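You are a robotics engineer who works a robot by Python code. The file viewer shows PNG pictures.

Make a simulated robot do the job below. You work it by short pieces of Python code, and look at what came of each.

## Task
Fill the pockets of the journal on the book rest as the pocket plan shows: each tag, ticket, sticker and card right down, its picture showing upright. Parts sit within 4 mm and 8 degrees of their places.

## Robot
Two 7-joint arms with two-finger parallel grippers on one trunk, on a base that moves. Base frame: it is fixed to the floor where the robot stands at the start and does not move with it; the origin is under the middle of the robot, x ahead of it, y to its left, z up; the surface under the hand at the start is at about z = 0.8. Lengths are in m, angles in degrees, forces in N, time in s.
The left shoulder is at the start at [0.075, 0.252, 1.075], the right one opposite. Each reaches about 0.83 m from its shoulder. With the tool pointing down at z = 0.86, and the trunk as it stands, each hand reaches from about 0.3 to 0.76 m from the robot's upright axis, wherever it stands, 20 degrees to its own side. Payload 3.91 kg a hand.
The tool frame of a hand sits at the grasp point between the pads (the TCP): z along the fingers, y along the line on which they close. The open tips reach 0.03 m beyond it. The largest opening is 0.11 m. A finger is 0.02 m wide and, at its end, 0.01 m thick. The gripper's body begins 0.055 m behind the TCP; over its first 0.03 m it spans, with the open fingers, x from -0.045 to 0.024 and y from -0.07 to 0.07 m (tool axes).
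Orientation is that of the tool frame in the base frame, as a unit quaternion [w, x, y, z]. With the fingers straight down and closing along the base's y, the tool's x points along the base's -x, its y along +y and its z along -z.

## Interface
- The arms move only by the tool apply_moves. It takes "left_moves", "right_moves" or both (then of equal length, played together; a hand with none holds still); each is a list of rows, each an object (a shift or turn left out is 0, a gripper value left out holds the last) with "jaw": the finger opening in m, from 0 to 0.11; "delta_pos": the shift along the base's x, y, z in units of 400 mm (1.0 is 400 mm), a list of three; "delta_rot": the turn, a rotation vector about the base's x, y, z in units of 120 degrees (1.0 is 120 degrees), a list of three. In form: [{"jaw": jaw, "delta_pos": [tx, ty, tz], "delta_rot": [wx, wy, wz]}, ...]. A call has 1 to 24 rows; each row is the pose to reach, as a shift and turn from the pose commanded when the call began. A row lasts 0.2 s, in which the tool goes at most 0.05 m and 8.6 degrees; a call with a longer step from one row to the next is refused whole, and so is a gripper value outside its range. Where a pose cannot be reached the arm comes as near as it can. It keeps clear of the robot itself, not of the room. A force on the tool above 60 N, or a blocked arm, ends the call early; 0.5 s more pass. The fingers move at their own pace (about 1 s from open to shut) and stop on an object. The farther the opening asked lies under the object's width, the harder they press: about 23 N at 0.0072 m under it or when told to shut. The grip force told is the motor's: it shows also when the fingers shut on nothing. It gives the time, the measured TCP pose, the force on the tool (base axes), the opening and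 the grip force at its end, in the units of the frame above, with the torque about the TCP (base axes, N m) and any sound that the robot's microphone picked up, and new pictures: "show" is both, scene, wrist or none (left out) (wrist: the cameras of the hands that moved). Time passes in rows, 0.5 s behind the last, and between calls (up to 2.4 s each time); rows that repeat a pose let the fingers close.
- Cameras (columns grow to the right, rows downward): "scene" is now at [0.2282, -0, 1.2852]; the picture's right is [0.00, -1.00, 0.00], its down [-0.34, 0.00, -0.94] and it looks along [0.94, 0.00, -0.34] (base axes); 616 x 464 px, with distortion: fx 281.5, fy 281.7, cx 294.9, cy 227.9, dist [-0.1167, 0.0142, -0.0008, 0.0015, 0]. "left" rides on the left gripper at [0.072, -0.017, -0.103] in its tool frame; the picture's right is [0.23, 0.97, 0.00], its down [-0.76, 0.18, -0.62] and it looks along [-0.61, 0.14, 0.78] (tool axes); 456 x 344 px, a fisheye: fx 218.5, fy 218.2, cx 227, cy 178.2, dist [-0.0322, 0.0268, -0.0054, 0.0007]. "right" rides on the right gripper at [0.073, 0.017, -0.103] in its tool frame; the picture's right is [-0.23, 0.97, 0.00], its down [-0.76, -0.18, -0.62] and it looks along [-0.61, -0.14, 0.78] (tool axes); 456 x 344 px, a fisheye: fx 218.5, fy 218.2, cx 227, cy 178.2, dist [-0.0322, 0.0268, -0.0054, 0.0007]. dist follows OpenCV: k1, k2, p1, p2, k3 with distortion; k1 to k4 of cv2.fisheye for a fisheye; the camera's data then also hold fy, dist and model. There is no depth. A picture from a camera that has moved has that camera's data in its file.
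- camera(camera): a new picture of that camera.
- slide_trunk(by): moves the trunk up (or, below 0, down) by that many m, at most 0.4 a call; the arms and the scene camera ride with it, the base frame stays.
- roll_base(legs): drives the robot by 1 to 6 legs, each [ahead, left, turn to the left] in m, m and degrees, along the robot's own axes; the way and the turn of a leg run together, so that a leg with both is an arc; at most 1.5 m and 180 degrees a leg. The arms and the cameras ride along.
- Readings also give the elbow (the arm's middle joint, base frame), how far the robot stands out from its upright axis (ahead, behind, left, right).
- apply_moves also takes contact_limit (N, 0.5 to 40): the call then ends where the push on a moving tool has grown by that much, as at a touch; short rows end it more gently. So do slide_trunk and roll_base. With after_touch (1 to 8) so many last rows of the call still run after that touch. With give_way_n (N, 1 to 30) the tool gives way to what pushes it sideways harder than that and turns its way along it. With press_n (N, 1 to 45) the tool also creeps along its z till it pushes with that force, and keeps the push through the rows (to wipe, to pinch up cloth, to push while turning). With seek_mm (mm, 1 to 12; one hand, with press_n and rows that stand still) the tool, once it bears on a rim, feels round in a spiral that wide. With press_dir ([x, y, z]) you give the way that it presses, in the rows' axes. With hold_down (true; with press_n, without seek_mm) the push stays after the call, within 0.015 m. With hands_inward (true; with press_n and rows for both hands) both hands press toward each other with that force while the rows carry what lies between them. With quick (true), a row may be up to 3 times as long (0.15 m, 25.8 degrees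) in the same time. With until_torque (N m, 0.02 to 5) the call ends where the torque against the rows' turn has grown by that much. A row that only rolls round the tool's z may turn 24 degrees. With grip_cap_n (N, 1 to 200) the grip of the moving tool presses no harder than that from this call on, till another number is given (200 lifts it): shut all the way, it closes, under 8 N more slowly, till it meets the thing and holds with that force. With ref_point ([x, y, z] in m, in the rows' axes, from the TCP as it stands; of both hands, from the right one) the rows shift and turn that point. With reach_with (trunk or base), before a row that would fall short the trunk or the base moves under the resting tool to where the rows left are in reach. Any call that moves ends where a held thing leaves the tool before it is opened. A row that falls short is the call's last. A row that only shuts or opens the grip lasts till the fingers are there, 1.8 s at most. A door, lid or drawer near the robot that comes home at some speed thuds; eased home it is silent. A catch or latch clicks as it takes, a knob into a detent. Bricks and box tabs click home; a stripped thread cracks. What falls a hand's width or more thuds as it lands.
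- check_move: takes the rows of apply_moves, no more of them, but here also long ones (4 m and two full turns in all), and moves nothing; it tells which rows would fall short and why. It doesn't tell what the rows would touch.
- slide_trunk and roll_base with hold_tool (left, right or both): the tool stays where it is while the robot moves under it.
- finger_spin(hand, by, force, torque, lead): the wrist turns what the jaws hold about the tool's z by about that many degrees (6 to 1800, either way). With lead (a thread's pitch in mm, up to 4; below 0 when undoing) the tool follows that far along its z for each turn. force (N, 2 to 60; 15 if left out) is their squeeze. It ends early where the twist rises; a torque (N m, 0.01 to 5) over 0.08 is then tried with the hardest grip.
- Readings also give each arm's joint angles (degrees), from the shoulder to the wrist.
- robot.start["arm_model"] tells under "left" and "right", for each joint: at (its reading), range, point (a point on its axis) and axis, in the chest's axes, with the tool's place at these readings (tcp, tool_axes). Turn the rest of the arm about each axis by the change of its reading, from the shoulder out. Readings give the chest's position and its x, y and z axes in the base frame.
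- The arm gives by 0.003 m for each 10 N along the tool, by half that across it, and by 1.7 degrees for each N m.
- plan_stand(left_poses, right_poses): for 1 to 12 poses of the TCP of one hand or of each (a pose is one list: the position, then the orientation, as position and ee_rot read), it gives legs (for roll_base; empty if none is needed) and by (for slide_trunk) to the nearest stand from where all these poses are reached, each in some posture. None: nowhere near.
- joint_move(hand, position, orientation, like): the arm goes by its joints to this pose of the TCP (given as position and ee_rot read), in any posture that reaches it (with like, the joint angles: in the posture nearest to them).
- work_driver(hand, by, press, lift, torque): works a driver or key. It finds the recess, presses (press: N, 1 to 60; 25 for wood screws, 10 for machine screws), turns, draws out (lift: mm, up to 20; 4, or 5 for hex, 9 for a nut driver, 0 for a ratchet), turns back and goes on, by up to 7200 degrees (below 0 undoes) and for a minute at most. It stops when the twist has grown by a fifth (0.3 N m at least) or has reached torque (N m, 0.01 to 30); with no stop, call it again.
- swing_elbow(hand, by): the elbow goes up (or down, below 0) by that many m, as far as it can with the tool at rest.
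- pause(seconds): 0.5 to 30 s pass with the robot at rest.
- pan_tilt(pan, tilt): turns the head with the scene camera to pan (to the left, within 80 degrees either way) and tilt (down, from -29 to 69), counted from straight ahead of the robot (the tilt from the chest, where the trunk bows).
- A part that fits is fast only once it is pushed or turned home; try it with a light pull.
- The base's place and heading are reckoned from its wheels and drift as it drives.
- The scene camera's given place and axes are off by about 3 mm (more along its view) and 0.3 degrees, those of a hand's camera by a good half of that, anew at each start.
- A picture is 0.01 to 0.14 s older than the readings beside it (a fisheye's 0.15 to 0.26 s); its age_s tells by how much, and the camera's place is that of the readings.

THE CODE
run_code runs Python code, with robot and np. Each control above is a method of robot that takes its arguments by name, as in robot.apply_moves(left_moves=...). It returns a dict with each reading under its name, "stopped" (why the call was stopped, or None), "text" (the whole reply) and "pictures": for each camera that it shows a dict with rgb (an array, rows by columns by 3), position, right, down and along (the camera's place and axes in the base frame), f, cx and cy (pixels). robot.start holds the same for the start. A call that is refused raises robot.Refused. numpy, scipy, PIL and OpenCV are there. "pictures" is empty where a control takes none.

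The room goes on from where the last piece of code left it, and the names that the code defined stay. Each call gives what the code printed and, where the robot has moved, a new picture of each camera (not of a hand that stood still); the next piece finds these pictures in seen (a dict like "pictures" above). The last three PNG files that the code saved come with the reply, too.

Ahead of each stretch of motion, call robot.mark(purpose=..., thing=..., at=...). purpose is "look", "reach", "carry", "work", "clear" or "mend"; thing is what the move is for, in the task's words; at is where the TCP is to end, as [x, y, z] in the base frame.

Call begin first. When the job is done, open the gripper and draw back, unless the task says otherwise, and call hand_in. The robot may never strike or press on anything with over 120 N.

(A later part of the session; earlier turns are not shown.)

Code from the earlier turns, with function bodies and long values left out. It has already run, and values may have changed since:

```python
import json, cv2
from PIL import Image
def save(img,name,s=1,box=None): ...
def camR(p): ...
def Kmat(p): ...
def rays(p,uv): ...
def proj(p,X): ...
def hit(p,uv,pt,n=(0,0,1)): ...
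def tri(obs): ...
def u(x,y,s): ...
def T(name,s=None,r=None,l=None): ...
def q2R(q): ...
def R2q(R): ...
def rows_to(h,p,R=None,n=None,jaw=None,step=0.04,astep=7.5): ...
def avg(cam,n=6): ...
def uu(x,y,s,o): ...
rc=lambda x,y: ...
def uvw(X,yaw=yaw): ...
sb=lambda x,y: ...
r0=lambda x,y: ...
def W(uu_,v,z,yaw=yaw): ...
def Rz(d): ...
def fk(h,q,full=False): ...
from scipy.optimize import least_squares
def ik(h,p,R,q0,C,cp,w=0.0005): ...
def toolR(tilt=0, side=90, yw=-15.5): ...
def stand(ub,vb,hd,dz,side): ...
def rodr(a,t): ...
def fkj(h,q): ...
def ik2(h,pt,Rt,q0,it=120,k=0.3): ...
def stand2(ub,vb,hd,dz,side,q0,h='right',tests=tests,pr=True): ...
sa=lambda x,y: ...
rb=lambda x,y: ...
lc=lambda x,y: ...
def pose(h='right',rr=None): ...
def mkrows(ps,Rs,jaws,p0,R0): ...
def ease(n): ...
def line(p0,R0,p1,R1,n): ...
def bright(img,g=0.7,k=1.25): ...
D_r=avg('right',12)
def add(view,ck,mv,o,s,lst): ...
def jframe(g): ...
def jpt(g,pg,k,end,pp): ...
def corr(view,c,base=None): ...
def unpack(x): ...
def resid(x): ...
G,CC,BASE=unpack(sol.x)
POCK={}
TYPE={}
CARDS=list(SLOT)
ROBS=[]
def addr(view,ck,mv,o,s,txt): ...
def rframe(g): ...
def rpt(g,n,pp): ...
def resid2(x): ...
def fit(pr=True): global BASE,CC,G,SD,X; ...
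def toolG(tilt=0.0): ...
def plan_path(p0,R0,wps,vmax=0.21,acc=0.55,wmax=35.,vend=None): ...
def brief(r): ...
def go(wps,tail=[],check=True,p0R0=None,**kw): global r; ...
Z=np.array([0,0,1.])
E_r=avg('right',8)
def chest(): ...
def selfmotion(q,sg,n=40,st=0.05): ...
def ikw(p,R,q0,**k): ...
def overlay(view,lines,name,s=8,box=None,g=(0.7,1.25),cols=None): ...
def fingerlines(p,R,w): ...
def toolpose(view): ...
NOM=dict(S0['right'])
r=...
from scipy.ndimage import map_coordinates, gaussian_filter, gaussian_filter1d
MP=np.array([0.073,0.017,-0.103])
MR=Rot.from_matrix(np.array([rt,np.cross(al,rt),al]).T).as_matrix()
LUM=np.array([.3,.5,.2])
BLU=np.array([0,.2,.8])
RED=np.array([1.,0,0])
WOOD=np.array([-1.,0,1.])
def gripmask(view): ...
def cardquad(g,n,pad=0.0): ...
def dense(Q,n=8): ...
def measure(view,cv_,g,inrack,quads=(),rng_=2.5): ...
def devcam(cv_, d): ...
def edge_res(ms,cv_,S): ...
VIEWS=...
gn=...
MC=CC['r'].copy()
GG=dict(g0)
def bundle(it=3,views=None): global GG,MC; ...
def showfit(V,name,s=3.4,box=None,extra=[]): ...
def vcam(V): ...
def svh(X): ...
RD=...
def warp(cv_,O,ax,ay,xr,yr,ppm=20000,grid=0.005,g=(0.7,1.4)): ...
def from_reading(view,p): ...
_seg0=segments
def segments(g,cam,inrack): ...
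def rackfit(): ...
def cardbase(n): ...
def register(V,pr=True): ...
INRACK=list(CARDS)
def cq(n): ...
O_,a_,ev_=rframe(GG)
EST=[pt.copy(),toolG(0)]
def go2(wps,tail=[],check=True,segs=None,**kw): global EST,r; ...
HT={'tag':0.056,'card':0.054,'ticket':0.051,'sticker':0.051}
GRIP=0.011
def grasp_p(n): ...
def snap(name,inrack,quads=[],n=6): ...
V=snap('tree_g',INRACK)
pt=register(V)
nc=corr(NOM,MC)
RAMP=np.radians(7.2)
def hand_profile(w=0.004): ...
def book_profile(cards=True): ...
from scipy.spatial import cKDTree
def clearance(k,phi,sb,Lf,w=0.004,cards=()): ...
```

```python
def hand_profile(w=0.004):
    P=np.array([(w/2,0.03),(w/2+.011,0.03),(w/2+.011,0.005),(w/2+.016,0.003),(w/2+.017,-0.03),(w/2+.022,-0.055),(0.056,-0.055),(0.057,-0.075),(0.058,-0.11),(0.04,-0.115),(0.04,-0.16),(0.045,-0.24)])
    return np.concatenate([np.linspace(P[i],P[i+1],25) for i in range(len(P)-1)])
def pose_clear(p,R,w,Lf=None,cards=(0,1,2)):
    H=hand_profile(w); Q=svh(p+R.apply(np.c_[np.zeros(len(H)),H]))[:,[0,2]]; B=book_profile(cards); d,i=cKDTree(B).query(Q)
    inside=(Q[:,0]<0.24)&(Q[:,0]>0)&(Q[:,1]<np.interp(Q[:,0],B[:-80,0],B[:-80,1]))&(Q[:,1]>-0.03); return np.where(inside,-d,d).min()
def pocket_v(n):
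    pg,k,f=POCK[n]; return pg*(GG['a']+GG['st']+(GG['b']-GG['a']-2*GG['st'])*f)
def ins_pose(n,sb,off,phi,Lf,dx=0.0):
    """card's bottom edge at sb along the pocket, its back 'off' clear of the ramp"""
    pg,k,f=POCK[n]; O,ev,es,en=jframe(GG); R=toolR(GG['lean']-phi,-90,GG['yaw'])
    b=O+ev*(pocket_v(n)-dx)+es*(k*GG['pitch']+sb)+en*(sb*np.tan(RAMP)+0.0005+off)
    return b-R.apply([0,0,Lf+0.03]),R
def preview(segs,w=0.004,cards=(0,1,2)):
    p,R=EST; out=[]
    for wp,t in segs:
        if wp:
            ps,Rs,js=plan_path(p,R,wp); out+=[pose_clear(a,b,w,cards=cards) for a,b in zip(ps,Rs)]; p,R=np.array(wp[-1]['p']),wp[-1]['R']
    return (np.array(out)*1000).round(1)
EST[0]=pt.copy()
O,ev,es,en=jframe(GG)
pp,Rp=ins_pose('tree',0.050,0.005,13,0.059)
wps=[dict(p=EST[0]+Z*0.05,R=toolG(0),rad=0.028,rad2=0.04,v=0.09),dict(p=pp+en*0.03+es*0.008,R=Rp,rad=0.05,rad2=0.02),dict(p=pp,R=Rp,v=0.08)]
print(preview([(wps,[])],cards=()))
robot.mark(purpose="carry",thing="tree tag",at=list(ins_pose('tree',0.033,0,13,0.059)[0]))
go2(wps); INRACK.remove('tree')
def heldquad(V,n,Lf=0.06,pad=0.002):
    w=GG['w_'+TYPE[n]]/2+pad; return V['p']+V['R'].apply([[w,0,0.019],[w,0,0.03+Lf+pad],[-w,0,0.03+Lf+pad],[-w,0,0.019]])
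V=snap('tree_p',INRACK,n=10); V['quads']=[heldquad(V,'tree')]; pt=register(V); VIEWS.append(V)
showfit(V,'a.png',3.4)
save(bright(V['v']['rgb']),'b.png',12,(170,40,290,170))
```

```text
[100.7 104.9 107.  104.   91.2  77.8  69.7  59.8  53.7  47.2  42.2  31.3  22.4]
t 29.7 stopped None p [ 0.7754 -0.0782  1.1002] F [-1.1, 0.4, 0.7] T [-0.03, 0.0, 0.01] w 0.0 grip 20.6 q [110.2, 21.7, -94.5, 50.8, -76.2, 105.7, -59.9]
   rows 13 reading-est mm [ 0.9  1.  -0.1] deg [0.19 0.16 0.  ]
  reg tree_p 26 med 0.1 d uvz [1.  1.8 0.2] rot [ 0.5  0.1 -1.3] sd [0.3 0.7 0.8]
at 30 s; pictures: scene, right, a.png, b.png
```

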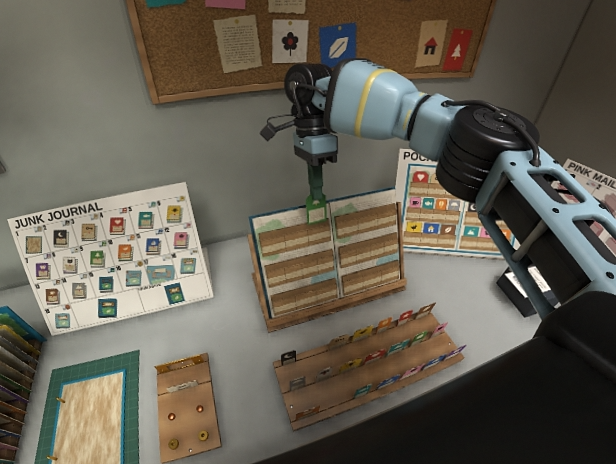

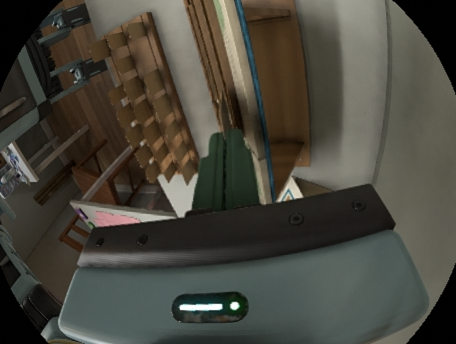

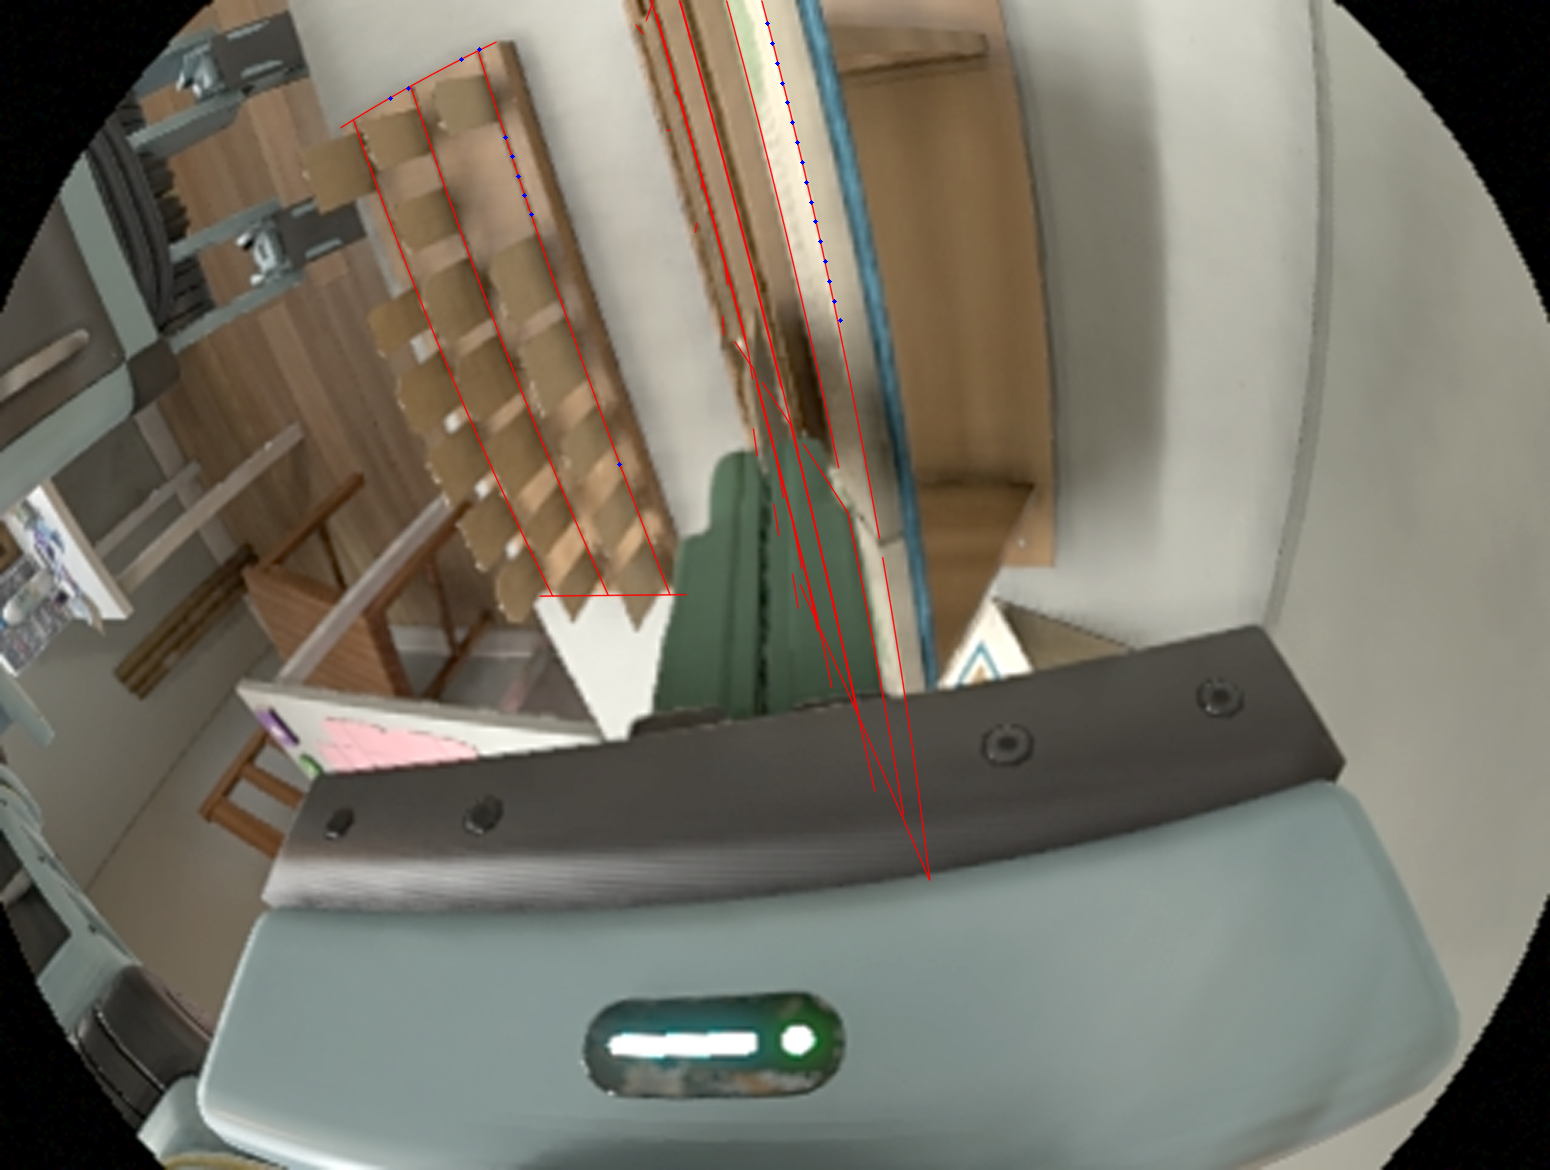

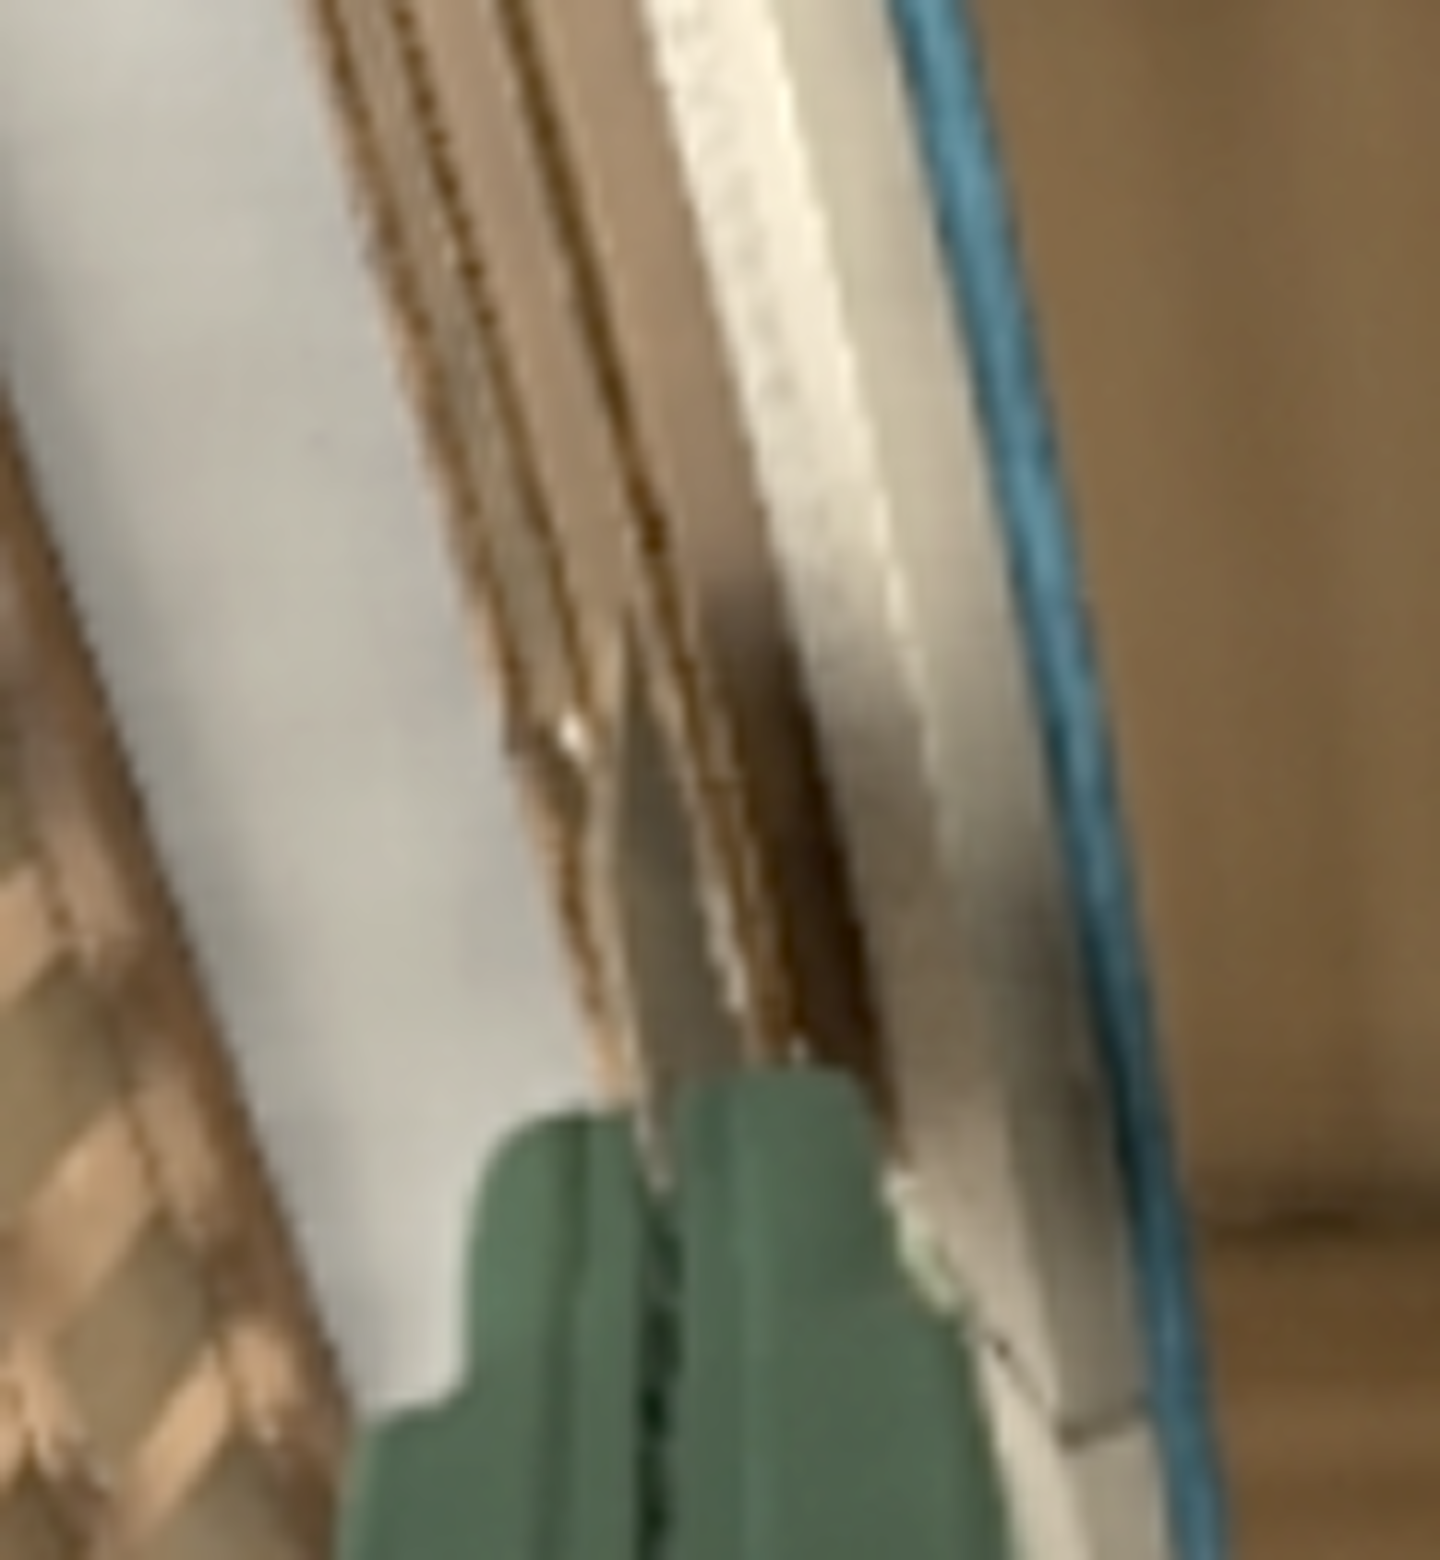

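```python
c=vcam(V); O,ev,es,en=jframe(GG); J=lambda v,s,h:O+ev*v+es*s+en*h
print('cam svh',svh(c['position']))
lines=[];cols=[]
for k in range(3):
    s0=k*GG['pitch']
    for (s,h),col in(((0.0545,0),(255,0,0)),((0.0535,0.0067),(0,255,0)),((0.038,0.0058),(0,0,255)),((0.04,0.009),(255,255,0))):
        lines.append([J(GG['a'],s0+s,h),J(0.16,s0+s,h)]); cols.append(col)
q=V['p']+V['d'][:3]+V['R'].apply([[.022,0,0.028],[.022,0,0.089],[-.022,0,0.089],[-.022,0,0.028]])
lines.append(q); cols.append((255,0,255))
overlay(c,lines,'a.png',12,(170,10,290,140),cols=cols)
for x in(0.021,0.022,0.023): print(x,hit(corr(NOM,MC),uu(632,608,12,(170,40)),np.array([x,0,0]),(1,0,0)))
print(hit(corr(NOM,MC),uu(610,880,12,(170,40)),np.array([0.022,0,0]),(1,0,0)))
H_s=avg('scene',10)
save(bright(H_s['rgb']),'b.png',16,(285,180,350,255))
```

```text
cam svh [0.3901 0.1109 0.0382]
0.021 [[ 0.021  -0.0004  0.0934]]
0.022 [[ 0.022  -0.0001  0.0896]]
0.023 [[0.023  0.0003 0.0858]]
[[ 0.022  -0.0001  0.0325]]
at 30 s; pictures: a.png, b.png
```

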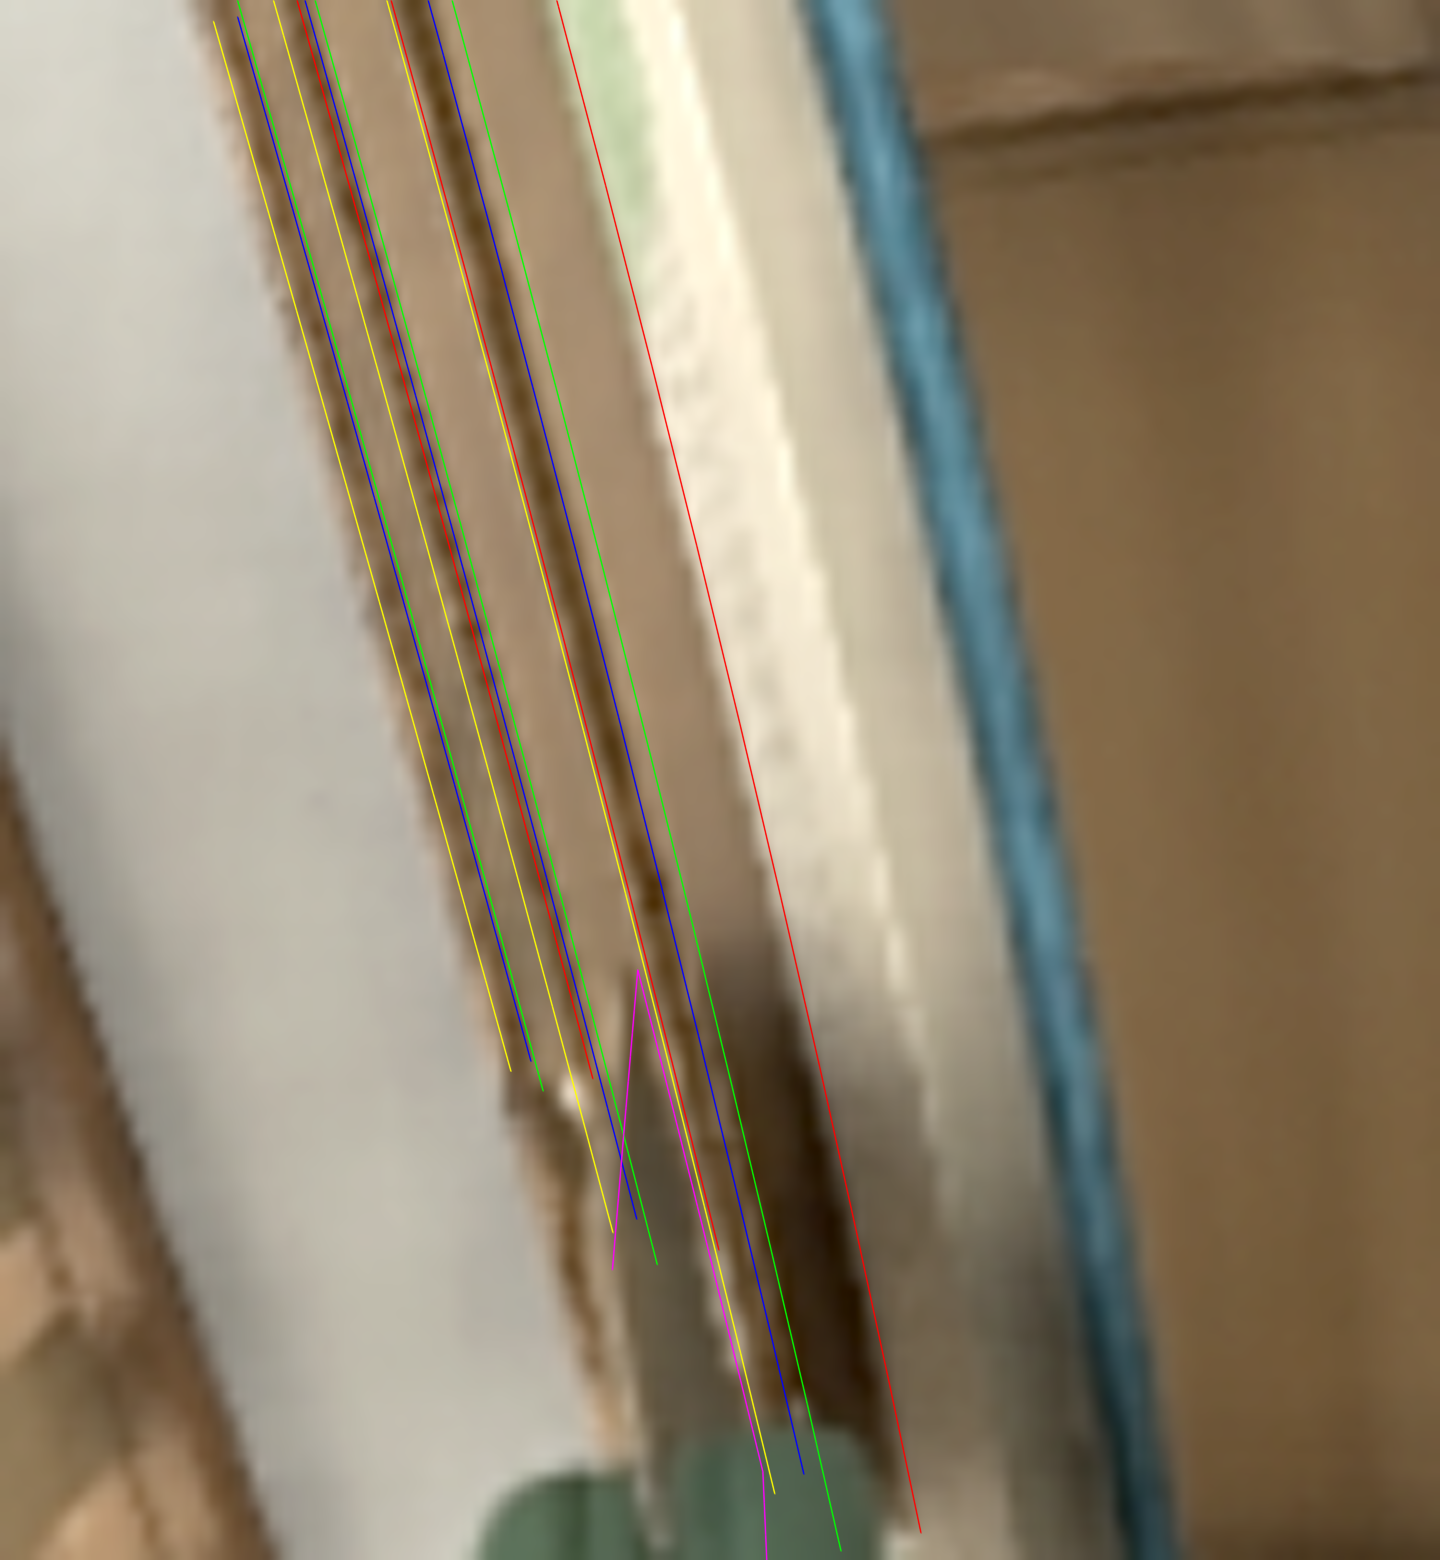

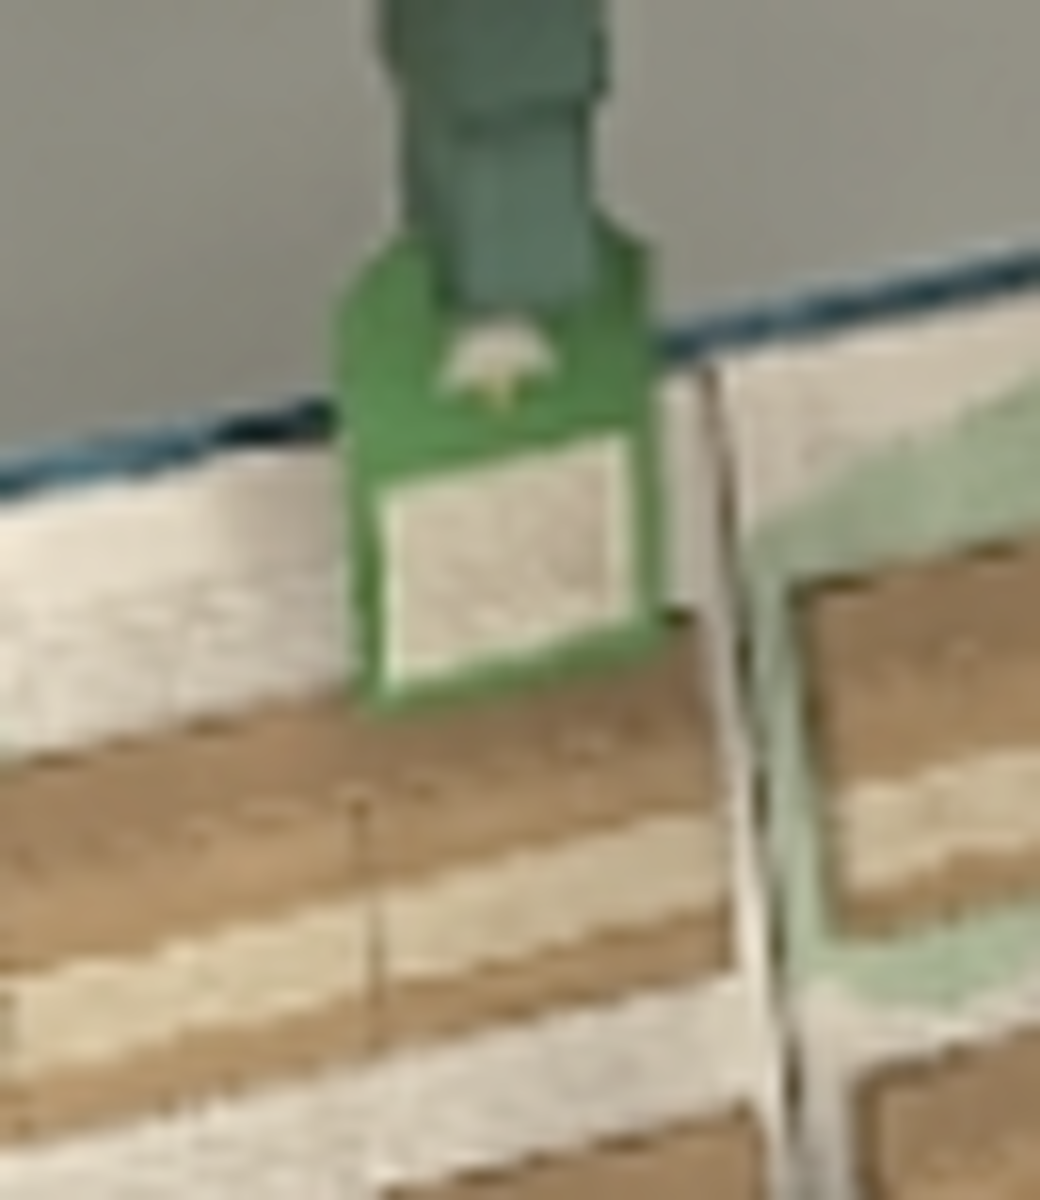

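```python
GG.update(sM=0.038,hM=0.0058,hC=-0.0085,sC=0.236)
def segments(g,cam,inrack=None):
    S=[]; O,ev,es,en=jframe(g); Lb=g['b']-g['a']; vc=(cam-O)@ev; sc_,hc=(cam-O)@es,(cam-O)@en
    J=lambda v,s,h:O+ev*v+es*s+en*h
    def ad(A,B,kind,ch,ref,tag,ok=True): S.append((A,B,kind if ok else None,ch,ref,tag))
    for k in range(3):
        s0=k*g['pitch']; n=4 if k==1 else 3; el=np.degrees(np.arctan2(hc,sc_-s0-0.04))
        for pg in(1,-1):
            va,vb=pg*g['a'],pg*g['b']
            ad(J(va,s0+g['sTp'],0),J(vb,s0+g['sTp'],0),'step',BLU,es,('Tp',pg,k),k==2 or el>15)
            ad(J(va,s0+g['sBf'],g['hBf']),J(vb,s0+g['sBf'],g['hBf']),'step',BLU,-es,('Bf',pg,k),k>0 and el>22)
            ad(J(va,s0+g['sM'],g['hM']),J(vb,s0+g['sM'],g['hM']),'line',LUM,en,('M',pg,k),el<19 and (el>7 or k==2))
            for m in range(1,n):
                v=pg*(g['a']+g['st']+(Lb-2*g['st'])*m/n)
                ad(J(v,s0+g['sBf'],g['hBf']),J(v,s0+g['sFt'],g['hFt']),'line',LUM,ev,('div',pg,k),el>24)
            for v,out in((va,-pg),(vb,pg)):
                if (vc-v)*out>0: ad(J(v,s0,0),J(v,s0+g['sTp'],0),'step',BLU,ev*out,('end',pg,k),el>15)
                else: ad(J(v,s0+g['sBf'],g['hBf']),J(v,s0+g['sFt'],g['hFt']),'step',BLU,ev*out,('endf',pg,k),el>24)
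    el=np.degrees(np.arctan2(hc,sc_-g['ptop']))
    for pg in(1,-1):
        ad(J(pg*g['pw'],0.005,0),J(pg*g['pw'],g['ptop'],0),'step',RED,-ev*pg,('side',pg,0),el>30 and abs(vc)<0.2)
        ad(J(pg*0.003,g['ptop'],0),J(pg*g['pw'],g['ptop'],0),'step',RED,-es,('top',pg,0),el>85)
        ad(J(pg*0.003,g['sC'],g['hC']),J(pg*g['pw'],g['sC'],g['hC']),'step',-WOOD,en,('cover',pg,0),el<60 and hc>0)
    O,a,ev=rframe(g); Q=lambda u_,v,z=0:O+a*u_+ev*v+Z*z
    for j in range(3): ad(Q((1-j)*g['rp'],-g['Fv']),Q((1-j)*g['rp'],g['Fv']),'line',LUM,a,('slot',j,0))
    ad(Q(g['Fu'],g['Fv']),Q(-g['Fu'],g['Fv']),'step',WOOD,ev,('rend',1,0),(cam-O)@ev<g['Fv']+0.01)
    ad(Q(g['Fu'],-g['Fv']),Q(-g['Fu'],-g['Fv']),'step',WOOD,-ev,('rend',-1,0))
    return S
def cardquad(g,n,pad=0.0):
    O,a,ev=rframe(g); c=rpt(g,n,'BC'); w=g['w_'+TYPE[n]]/2+pad; h=HT[TYPE[n]]+pad
    return np.array([c+ev*w,c-ev*w,c-ev*w+Z*h,c+ev*w+Z*h])
def measure(view,cv_,g,inrack,quads=(),rng_=2.5):
    hand=view['model']=='fisheye'
    m=gripmask(view) if hand else np.zeros(view['rgb'].shape[:2],np.uint8); Hh,Ww=m.shape
    for Q in [cardquad(g,n) for n in inrack]+list(quads): cv2.fillPoly(m,[np.round(proj(cv_,dense(Q))).astype(np.int32)],1)
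    m=cv2.dilate(m,np.ones((5,5),np.uint8)); im=view['rgb'].astype(float); out=[]
    S=segments(g,view['position'],inrack); off=np.arange(-6,6.01,0.1)
    for i,(A,B,kind,ch,ref,tag) in enumerate(S):
        if kind is None: continue
        I=im@ch; pp=proj(cv_,np.linspace(A,B,30)); cl=np.r_[0,np.cumsum(np.linalg.norm(np.diff(pp,axis=0),axis=1))]
        if cl[-1]<10: continue
        for t in np.interp(np.arange(4,cl[-1]-3,5),cl,np.linspace(0,1,30)):
            P=A+(B-A)*t; p,p2,p3=proj(cv_,[P,P+(B-A)*0.01,P+ref*0.001])
            if not(2<p[0]<Ww-3 and 2<p[1]<Hh-3) or m[int(round(p[1])),int(round(p[0]))]: continue
            tg=(p2-p)/np.linalg.norm(p2-p); nr=np.array([-tg[1],tg[0]]); sc_=nr@(p3-p); nr*=np.sign(sc_)
            if abs(sc_)<0.05: continue
            gp=p[None,None]+off[:,None,None]*nr+np.arange(-2.5,2.6,1)[None,:,None]*tg
            pr=map_coordinates(I,[gp[...,1],gp[...,0]],order=1,mode='nearest').mean(1)
            rs=gaussian_filter1d(pr,6,order=1)*10 if kind=='step' else gaussian_filter1d(pr,7,order=2)*100
            ok=np.where(np.abs(off)<=rng_)[0]; b=ok[np.argmax(rs[ok])]
            if b in(ok[0],ok[-1]) or rs[b]<(6 if kind=='step' else 4): continue
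            out.append((i,t,*(p+nr*off[b]),*nr))
    return np.array(out).reshape(-1,6)
print(svh(hit(vcam(V),[uu(890,0,12,(170,40)),uu(1060,800,12,(170,40))],J(0,0.236,0),es)))
GG['hC']=float(svh(hit(vcam(V),[uu(890,0,12,(170,40))],J(0,0.236,0),es))[0,2])
for n in('hM','hC'):
    if n not in gn: gn.append(n)
VIEWS[5]['v']=from_reading(VIEWS[5]['v'],VIEWS[5]['p']+np.array([0.84,-0.55,3.57])*1e-3+np.array([0.3,0.2,-0.8])*1e-3); VIEWS[5]['p']=toolpose(VIEWS[5]['v'])[0]; VIEWS[5]['d']=np.zeros(6)
bundle(3)
def showfit(V,name,s=3.4,box=None,extra=[]):
    cv_=vcam(V); S=segments(GG,V['v']['position'],V['inrack']); L=[[x[0],x[1]] for x in S if x[2]]
    im=overlay(cv_,L+extra,None,s,box,cols=[(255,0,0)]*len(L)+[(255,0,255)]*len(extra)); o=np.array(box[:2]) if box else np.zeros(2)
    for m_ in V['ms']: cv2.circle(im,tuple(int(round(c)) for c in (m_[2:4]-o+.5)*s-.5),2,(0,0,255),-1)
    if name: Image.fromarray(im).save(name)
    return im
showfit(V,'a.png',7,(80,0,300,200))
def regscene(view,inrack,quads=(),c0=None):
    c=CC['s'].copy() if c0 is None else c0.copy(); S=segments(GG,view['position'])
    for rg_ in(3,2,1.2):
        ms=measure(view,corr(view,c),GG,inrack,quads,rg_)
        s=least_squares(lambda c:np.r_[edge_res(ms,corr(view,c),S)/0.4,c[:3]/.005,c[3:]/.006],c,x_scale='jac',loss='cauchy',f_scale=1.5); c=s.x
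    print('scene',len(ms),(np.median(np.abs(s.fun[:-6]))*.4).round(2),(c*1000).round(1)); return c
SC=regscene(H_s,INRACK,V['quads'])
pt=V['p']+V['d'][:3]; cs=corr(H_s,SC); Rt=V['R']
for nm,p in(('BL',(366,722)),('BR',(662,652)),('L',(338,310)),('R',(652,250))):
    print(nm,Rt.inv().apply(hit(cs,uu(*p,16,(285,180)),pt,Rt.apply([0,1,0]))[0]-pt))
print('tip',Rt.inv().apply(hit(cs,uu(525,305,16,(285,180)),pt+Rt.apply([0,-0.008,0]),Rt.apply([0,1,0]))[0]-pt))
```

```text
[[ 0.236   0.1032 -0.007 ]
 [ 0.236   0.0499 -0.0074]]
u0 0.6597(0.0005); v0 0.0958(0.0006); z0 0.8348(0.0010); yaw -15.9384(0.1351); lean 28.2273(0.0986); a 0.0077(0.0001); b 0.1678(0.0004); pitch 0.0737(0.0002); sTp 0.0549(0.0005); hFt 0.0074(0.0003); sBf -0.0003(0.0005); hBf 0.0017(0.0001); pw 0.1736(0.0004); ptop 0.2351(0.0008); ru 0.4959(0.0006); rv 0.0973(0.0006); rz 0.8179(0.0010); ryaw -16.0284(0.1374); rp 0.0548(0.0002); Fv 0.1993(0.0005); xt 0.0093(0.0002); fd 0.0009(0.0001); st 0.0019(0.0001); hM 0.0062(0.0001); hC -0.0075(0.0003)
mount [-0.7433  0.0967 -0.6217 -3.9678  0.4398 -2.1203] [0.3009 0.2226 0.5856 0.9842 1.9069 1.8485]
C 199 med 0.1 d [0.1 0.5 0.7 0.4 0.4 1.6]
D 199 med 0.1 d [-0.8 -0.6 -0.   0.5 -0.4  0. ]
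E 180 med 0.1 d [ 0.  -0.4  0.2 -2.3 -2.1 -0.5]
F 218 med 0.2 d [-0.3  0.8 -1.3 -0.7 -0.2 -1.6]
G 248 med 0.11 d [ 0.2  0.1 -1.4  1.6  0.7  0.7]
tree_h 175 med 0.11 d [-1.3 -0.3  0.3 -0.4  1.9  0.5]
tree_g 165 med 0.18 d [ 0.8 -0.9  0.1 -2.2  0.2  0.1]
tree_p 122 med 0.09 d [ 0.9  1.7  0.3  0.9  0.2 -1.1]
fingers [[0.0, 0.2], [0.1, 0.1], [-0.1, -0.3], [-0.2, 0.2], [0.0, -0.5], [0.2, 0.0], [0.0, 0.8], [-0.1, -0.6], [0.0, -0.0]]
scene 193 0.1 [ 4.1 -0.   8.1 -3.4  7.1  3.7]
BL [0.0221 0.     0.0891]
BR [-0.0212 -0.      0.0885]
L [0.022  0.     0.0294]
R [-0.0219  0.      0.0298]
tip [-0.0006 -0.008   0.0304]
at 30 s; pictures: a.png
```

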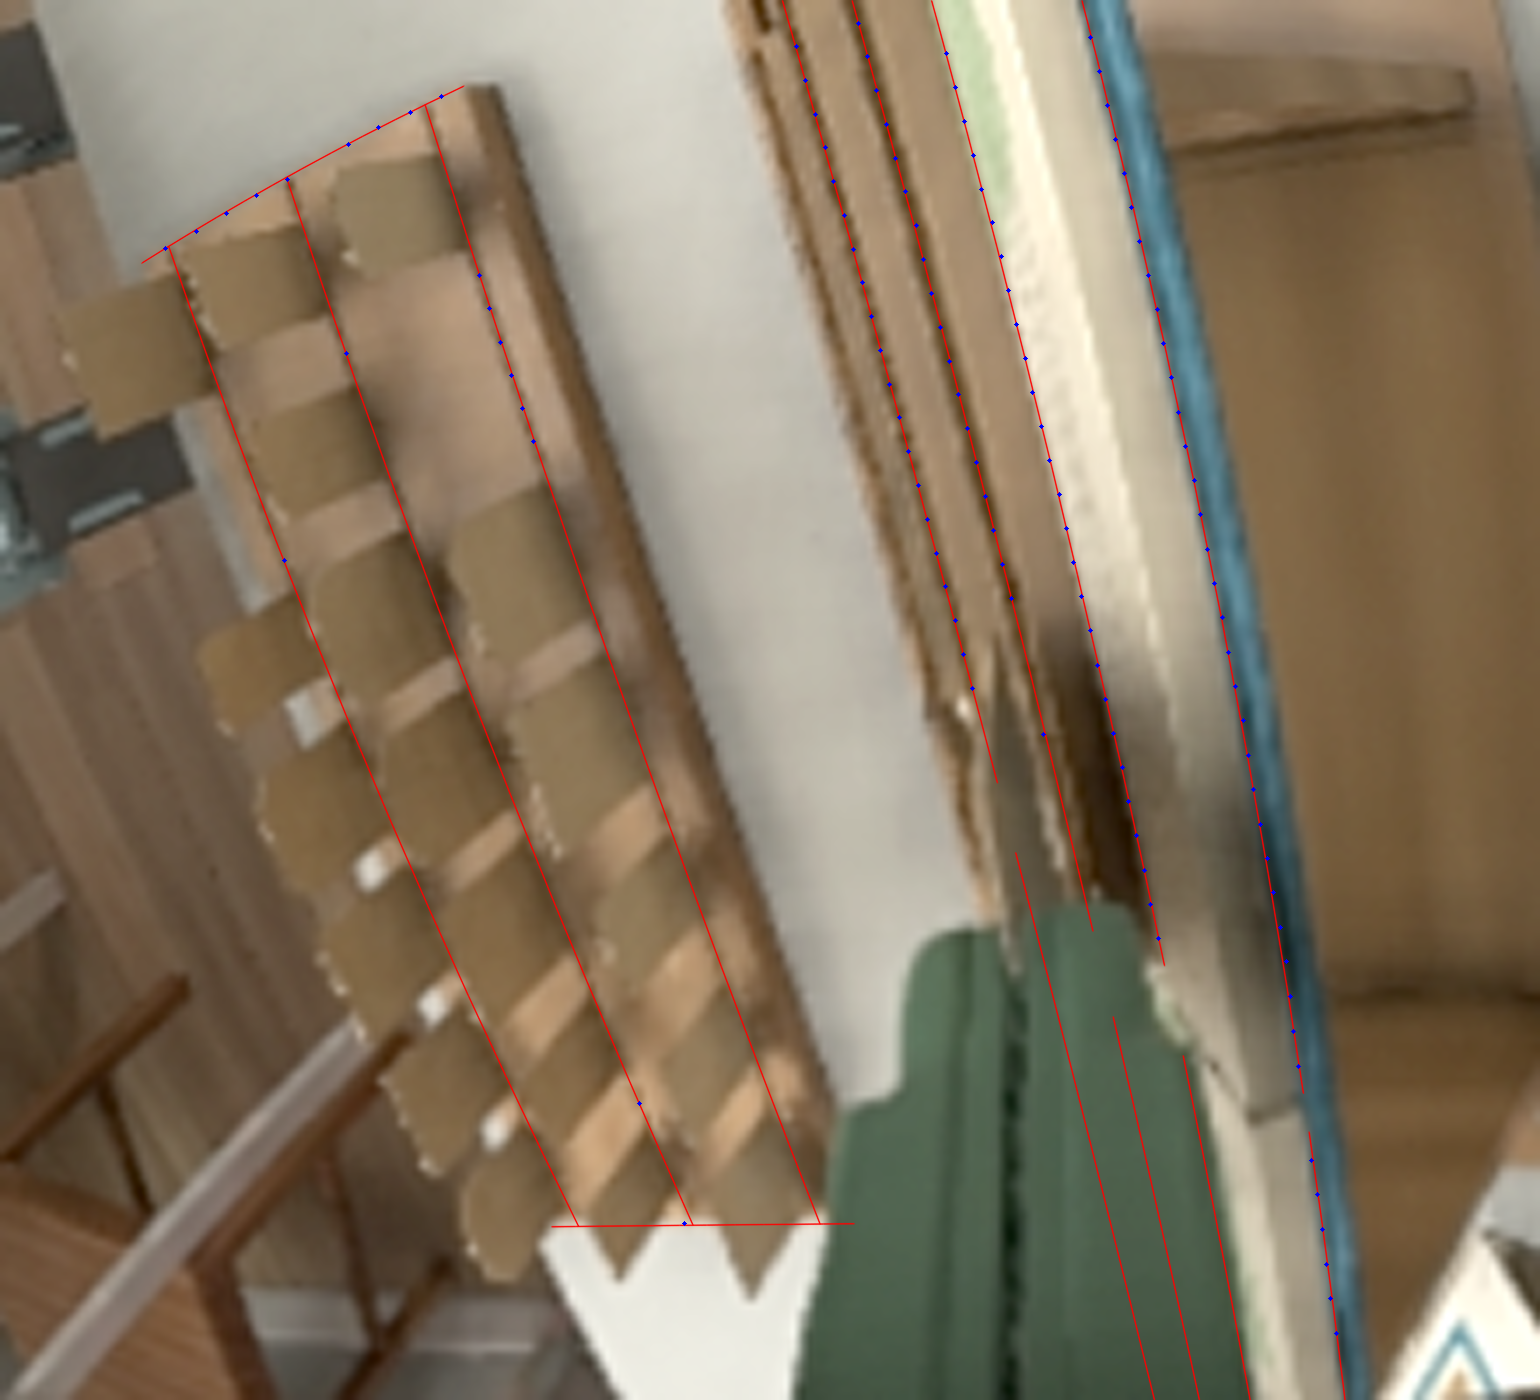

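```python
LEN={'tag':0.0698,'card':0.0693,'ticket':0.0655,'sticker':0.0655}
def bottom(p,R,n,Lf):
    b=svh(p+R.apply([0,0,0.03+Lf])); k=POCK[n][1]; s=b[0]-k*GG['pitch']
    return np.array([s,b[1]-pocket_v(n),b[2]-s*np.tan(RAMP)-0.0005])*1000
EST[0]=V['p']+V['d'][:3]; Lf=0.0588
print('bottom s,dv,off',bottom(*EST,'tree',Lf))
p1,R1=ins_pose('tree',0.044,0.0005,13,Lf); p2,_=ins_pose('tree',0.031,0.0002,13,Lf)
go2([dict(p=p1,R=R1,rad=0.004,v=0.02),dict(p=p2,R=R1,v=0.02)],contact_limit=5)
V=snap('tree_i',INRACK,n=8); V['quads']=[heldquad(V,'tree')]; pt=register(V); print('bottom s,dv,off',bottom(pt,EST[1],'tree',Lf))
save(bright(V['v']['rgb']),'a.png',12,(180,50,280,150))
save(bright(avg('scene',6)['rgb']),'b.png',14,(285,185,355,255))
```

```text
bottom s,dv,off [51.2883  1.9116  3.7047]
t 31.4 stopped None p [ 0.7703 -0.0793  1.0797] F [0.4, 0.7, 1.3] T [-0.01, -0.01, 0.0] w 0.0 grip 20.2 q [108.5, 23.4, -94.7, 53.9, -76.9, 103.5, -58.8]
   rows 6 reading-est mm [-0.4 -1.2 -0.1] deg [ 0.08  0.11 -0.14]
  reg tree_i 97 med 0.1 d uvz [-0.2 -0.9 -0.2] rot [-0.9 -1.1 -0.7] sd [0.2 0.5 0.6]
bottom s,dv,off [30.696  -0.8783  0.3501]
at 31 s; pictures: scene, right, a.png, b.png
```

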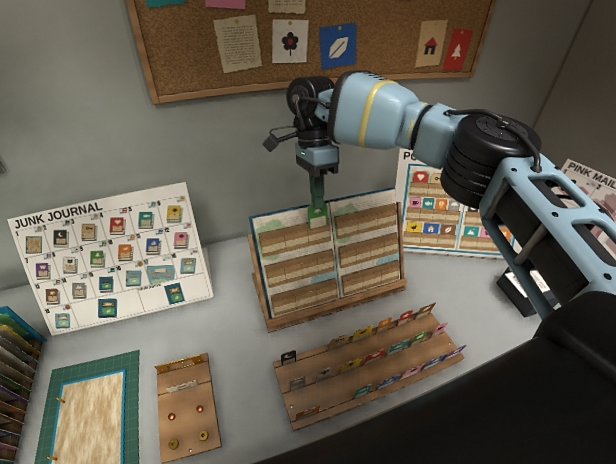

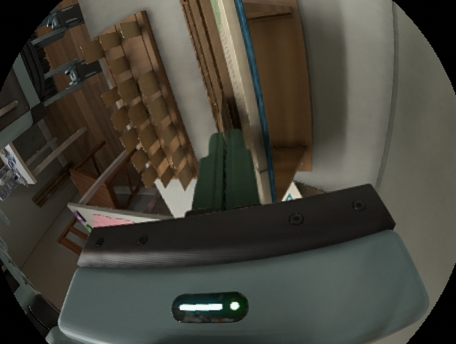

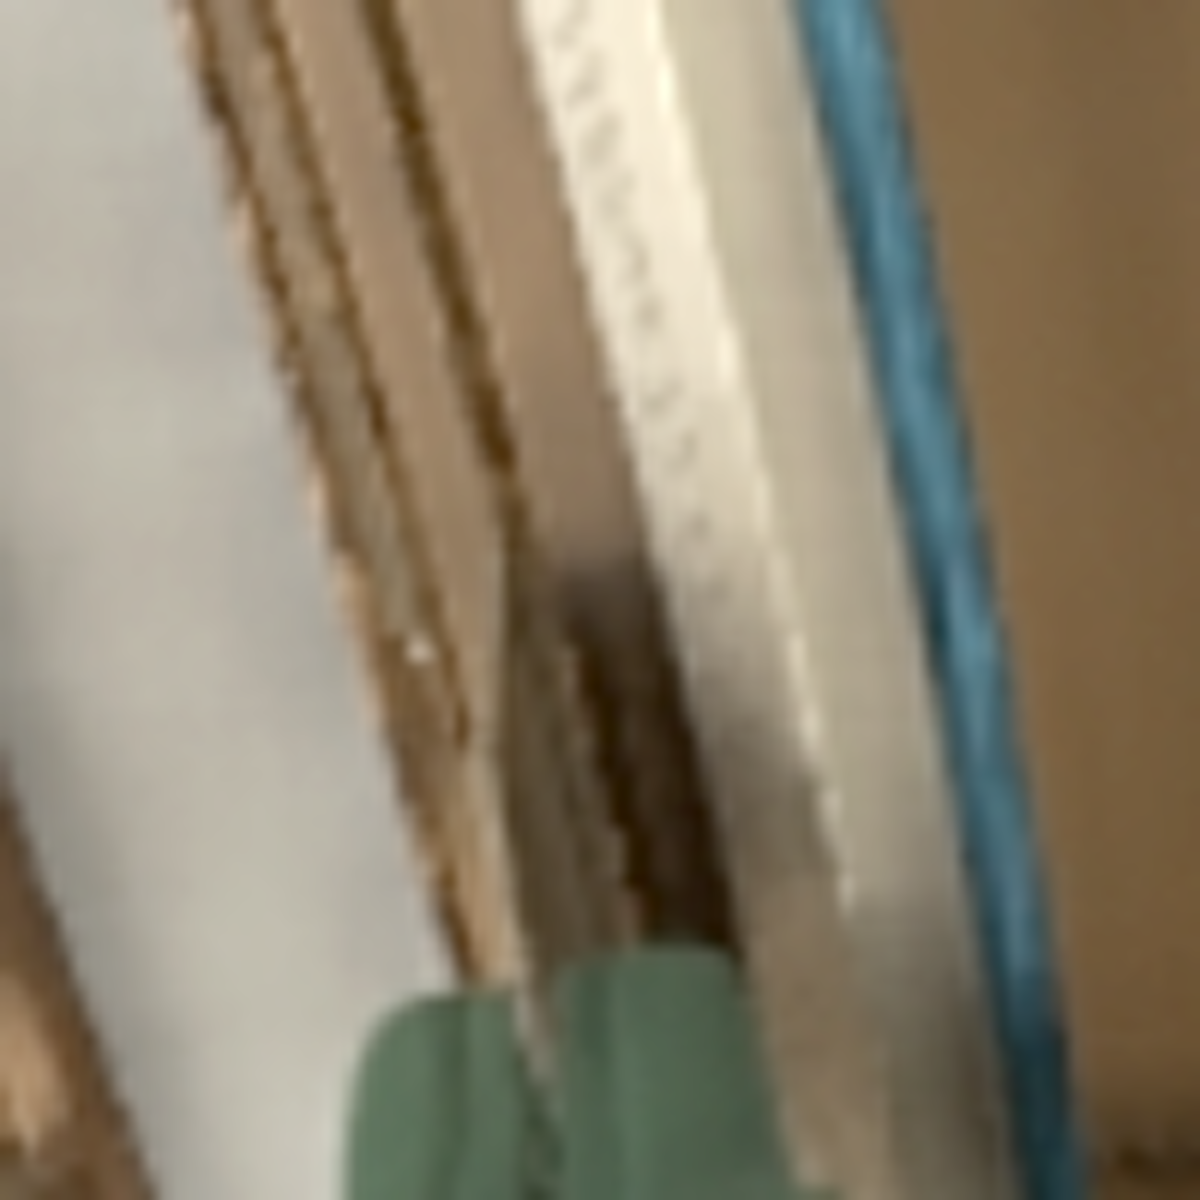

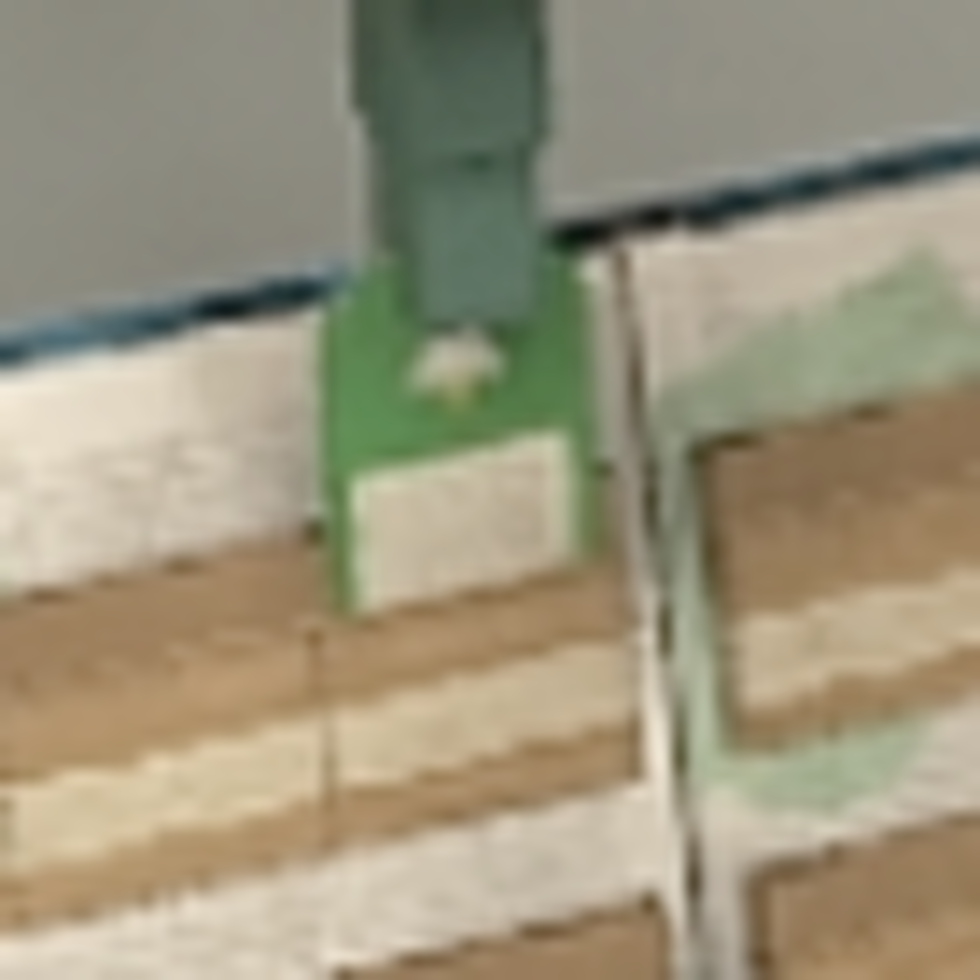

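```python
print(pose_clear(*EST,0.006,cards=())*1000)
robot.mark(purpose="clear",thing="tree tag",at=list(EST[0]))
go2([],tail=[0.006,0.006])
V=snap('tree_r',INRACK,n=6)
save(bright(V['v']['rgb']),'a.png',10,(180,50,280,150))
save(bright(avg('scene',6)['rgb']),'b.png',14,(285,185,355,255))
```

```text
4.207545585127891
t 32.1 stopped None p [ 0.7703 -0.0796  1.0797] F [-0.2, 0.1, -0.3] T [0.02, 0.0, -0.02] w 0.0059 grip 0.0 q [108.5, 23.4, -94.7, 53.8, -76.9, 103.5, -58.8]
   rows 2 reading-est mm [-0.4 -1.5 -0.1] deg [ 0.08  0.11 -0.14]
at 32 s; pictures: scene, right, a.png, b.png
```

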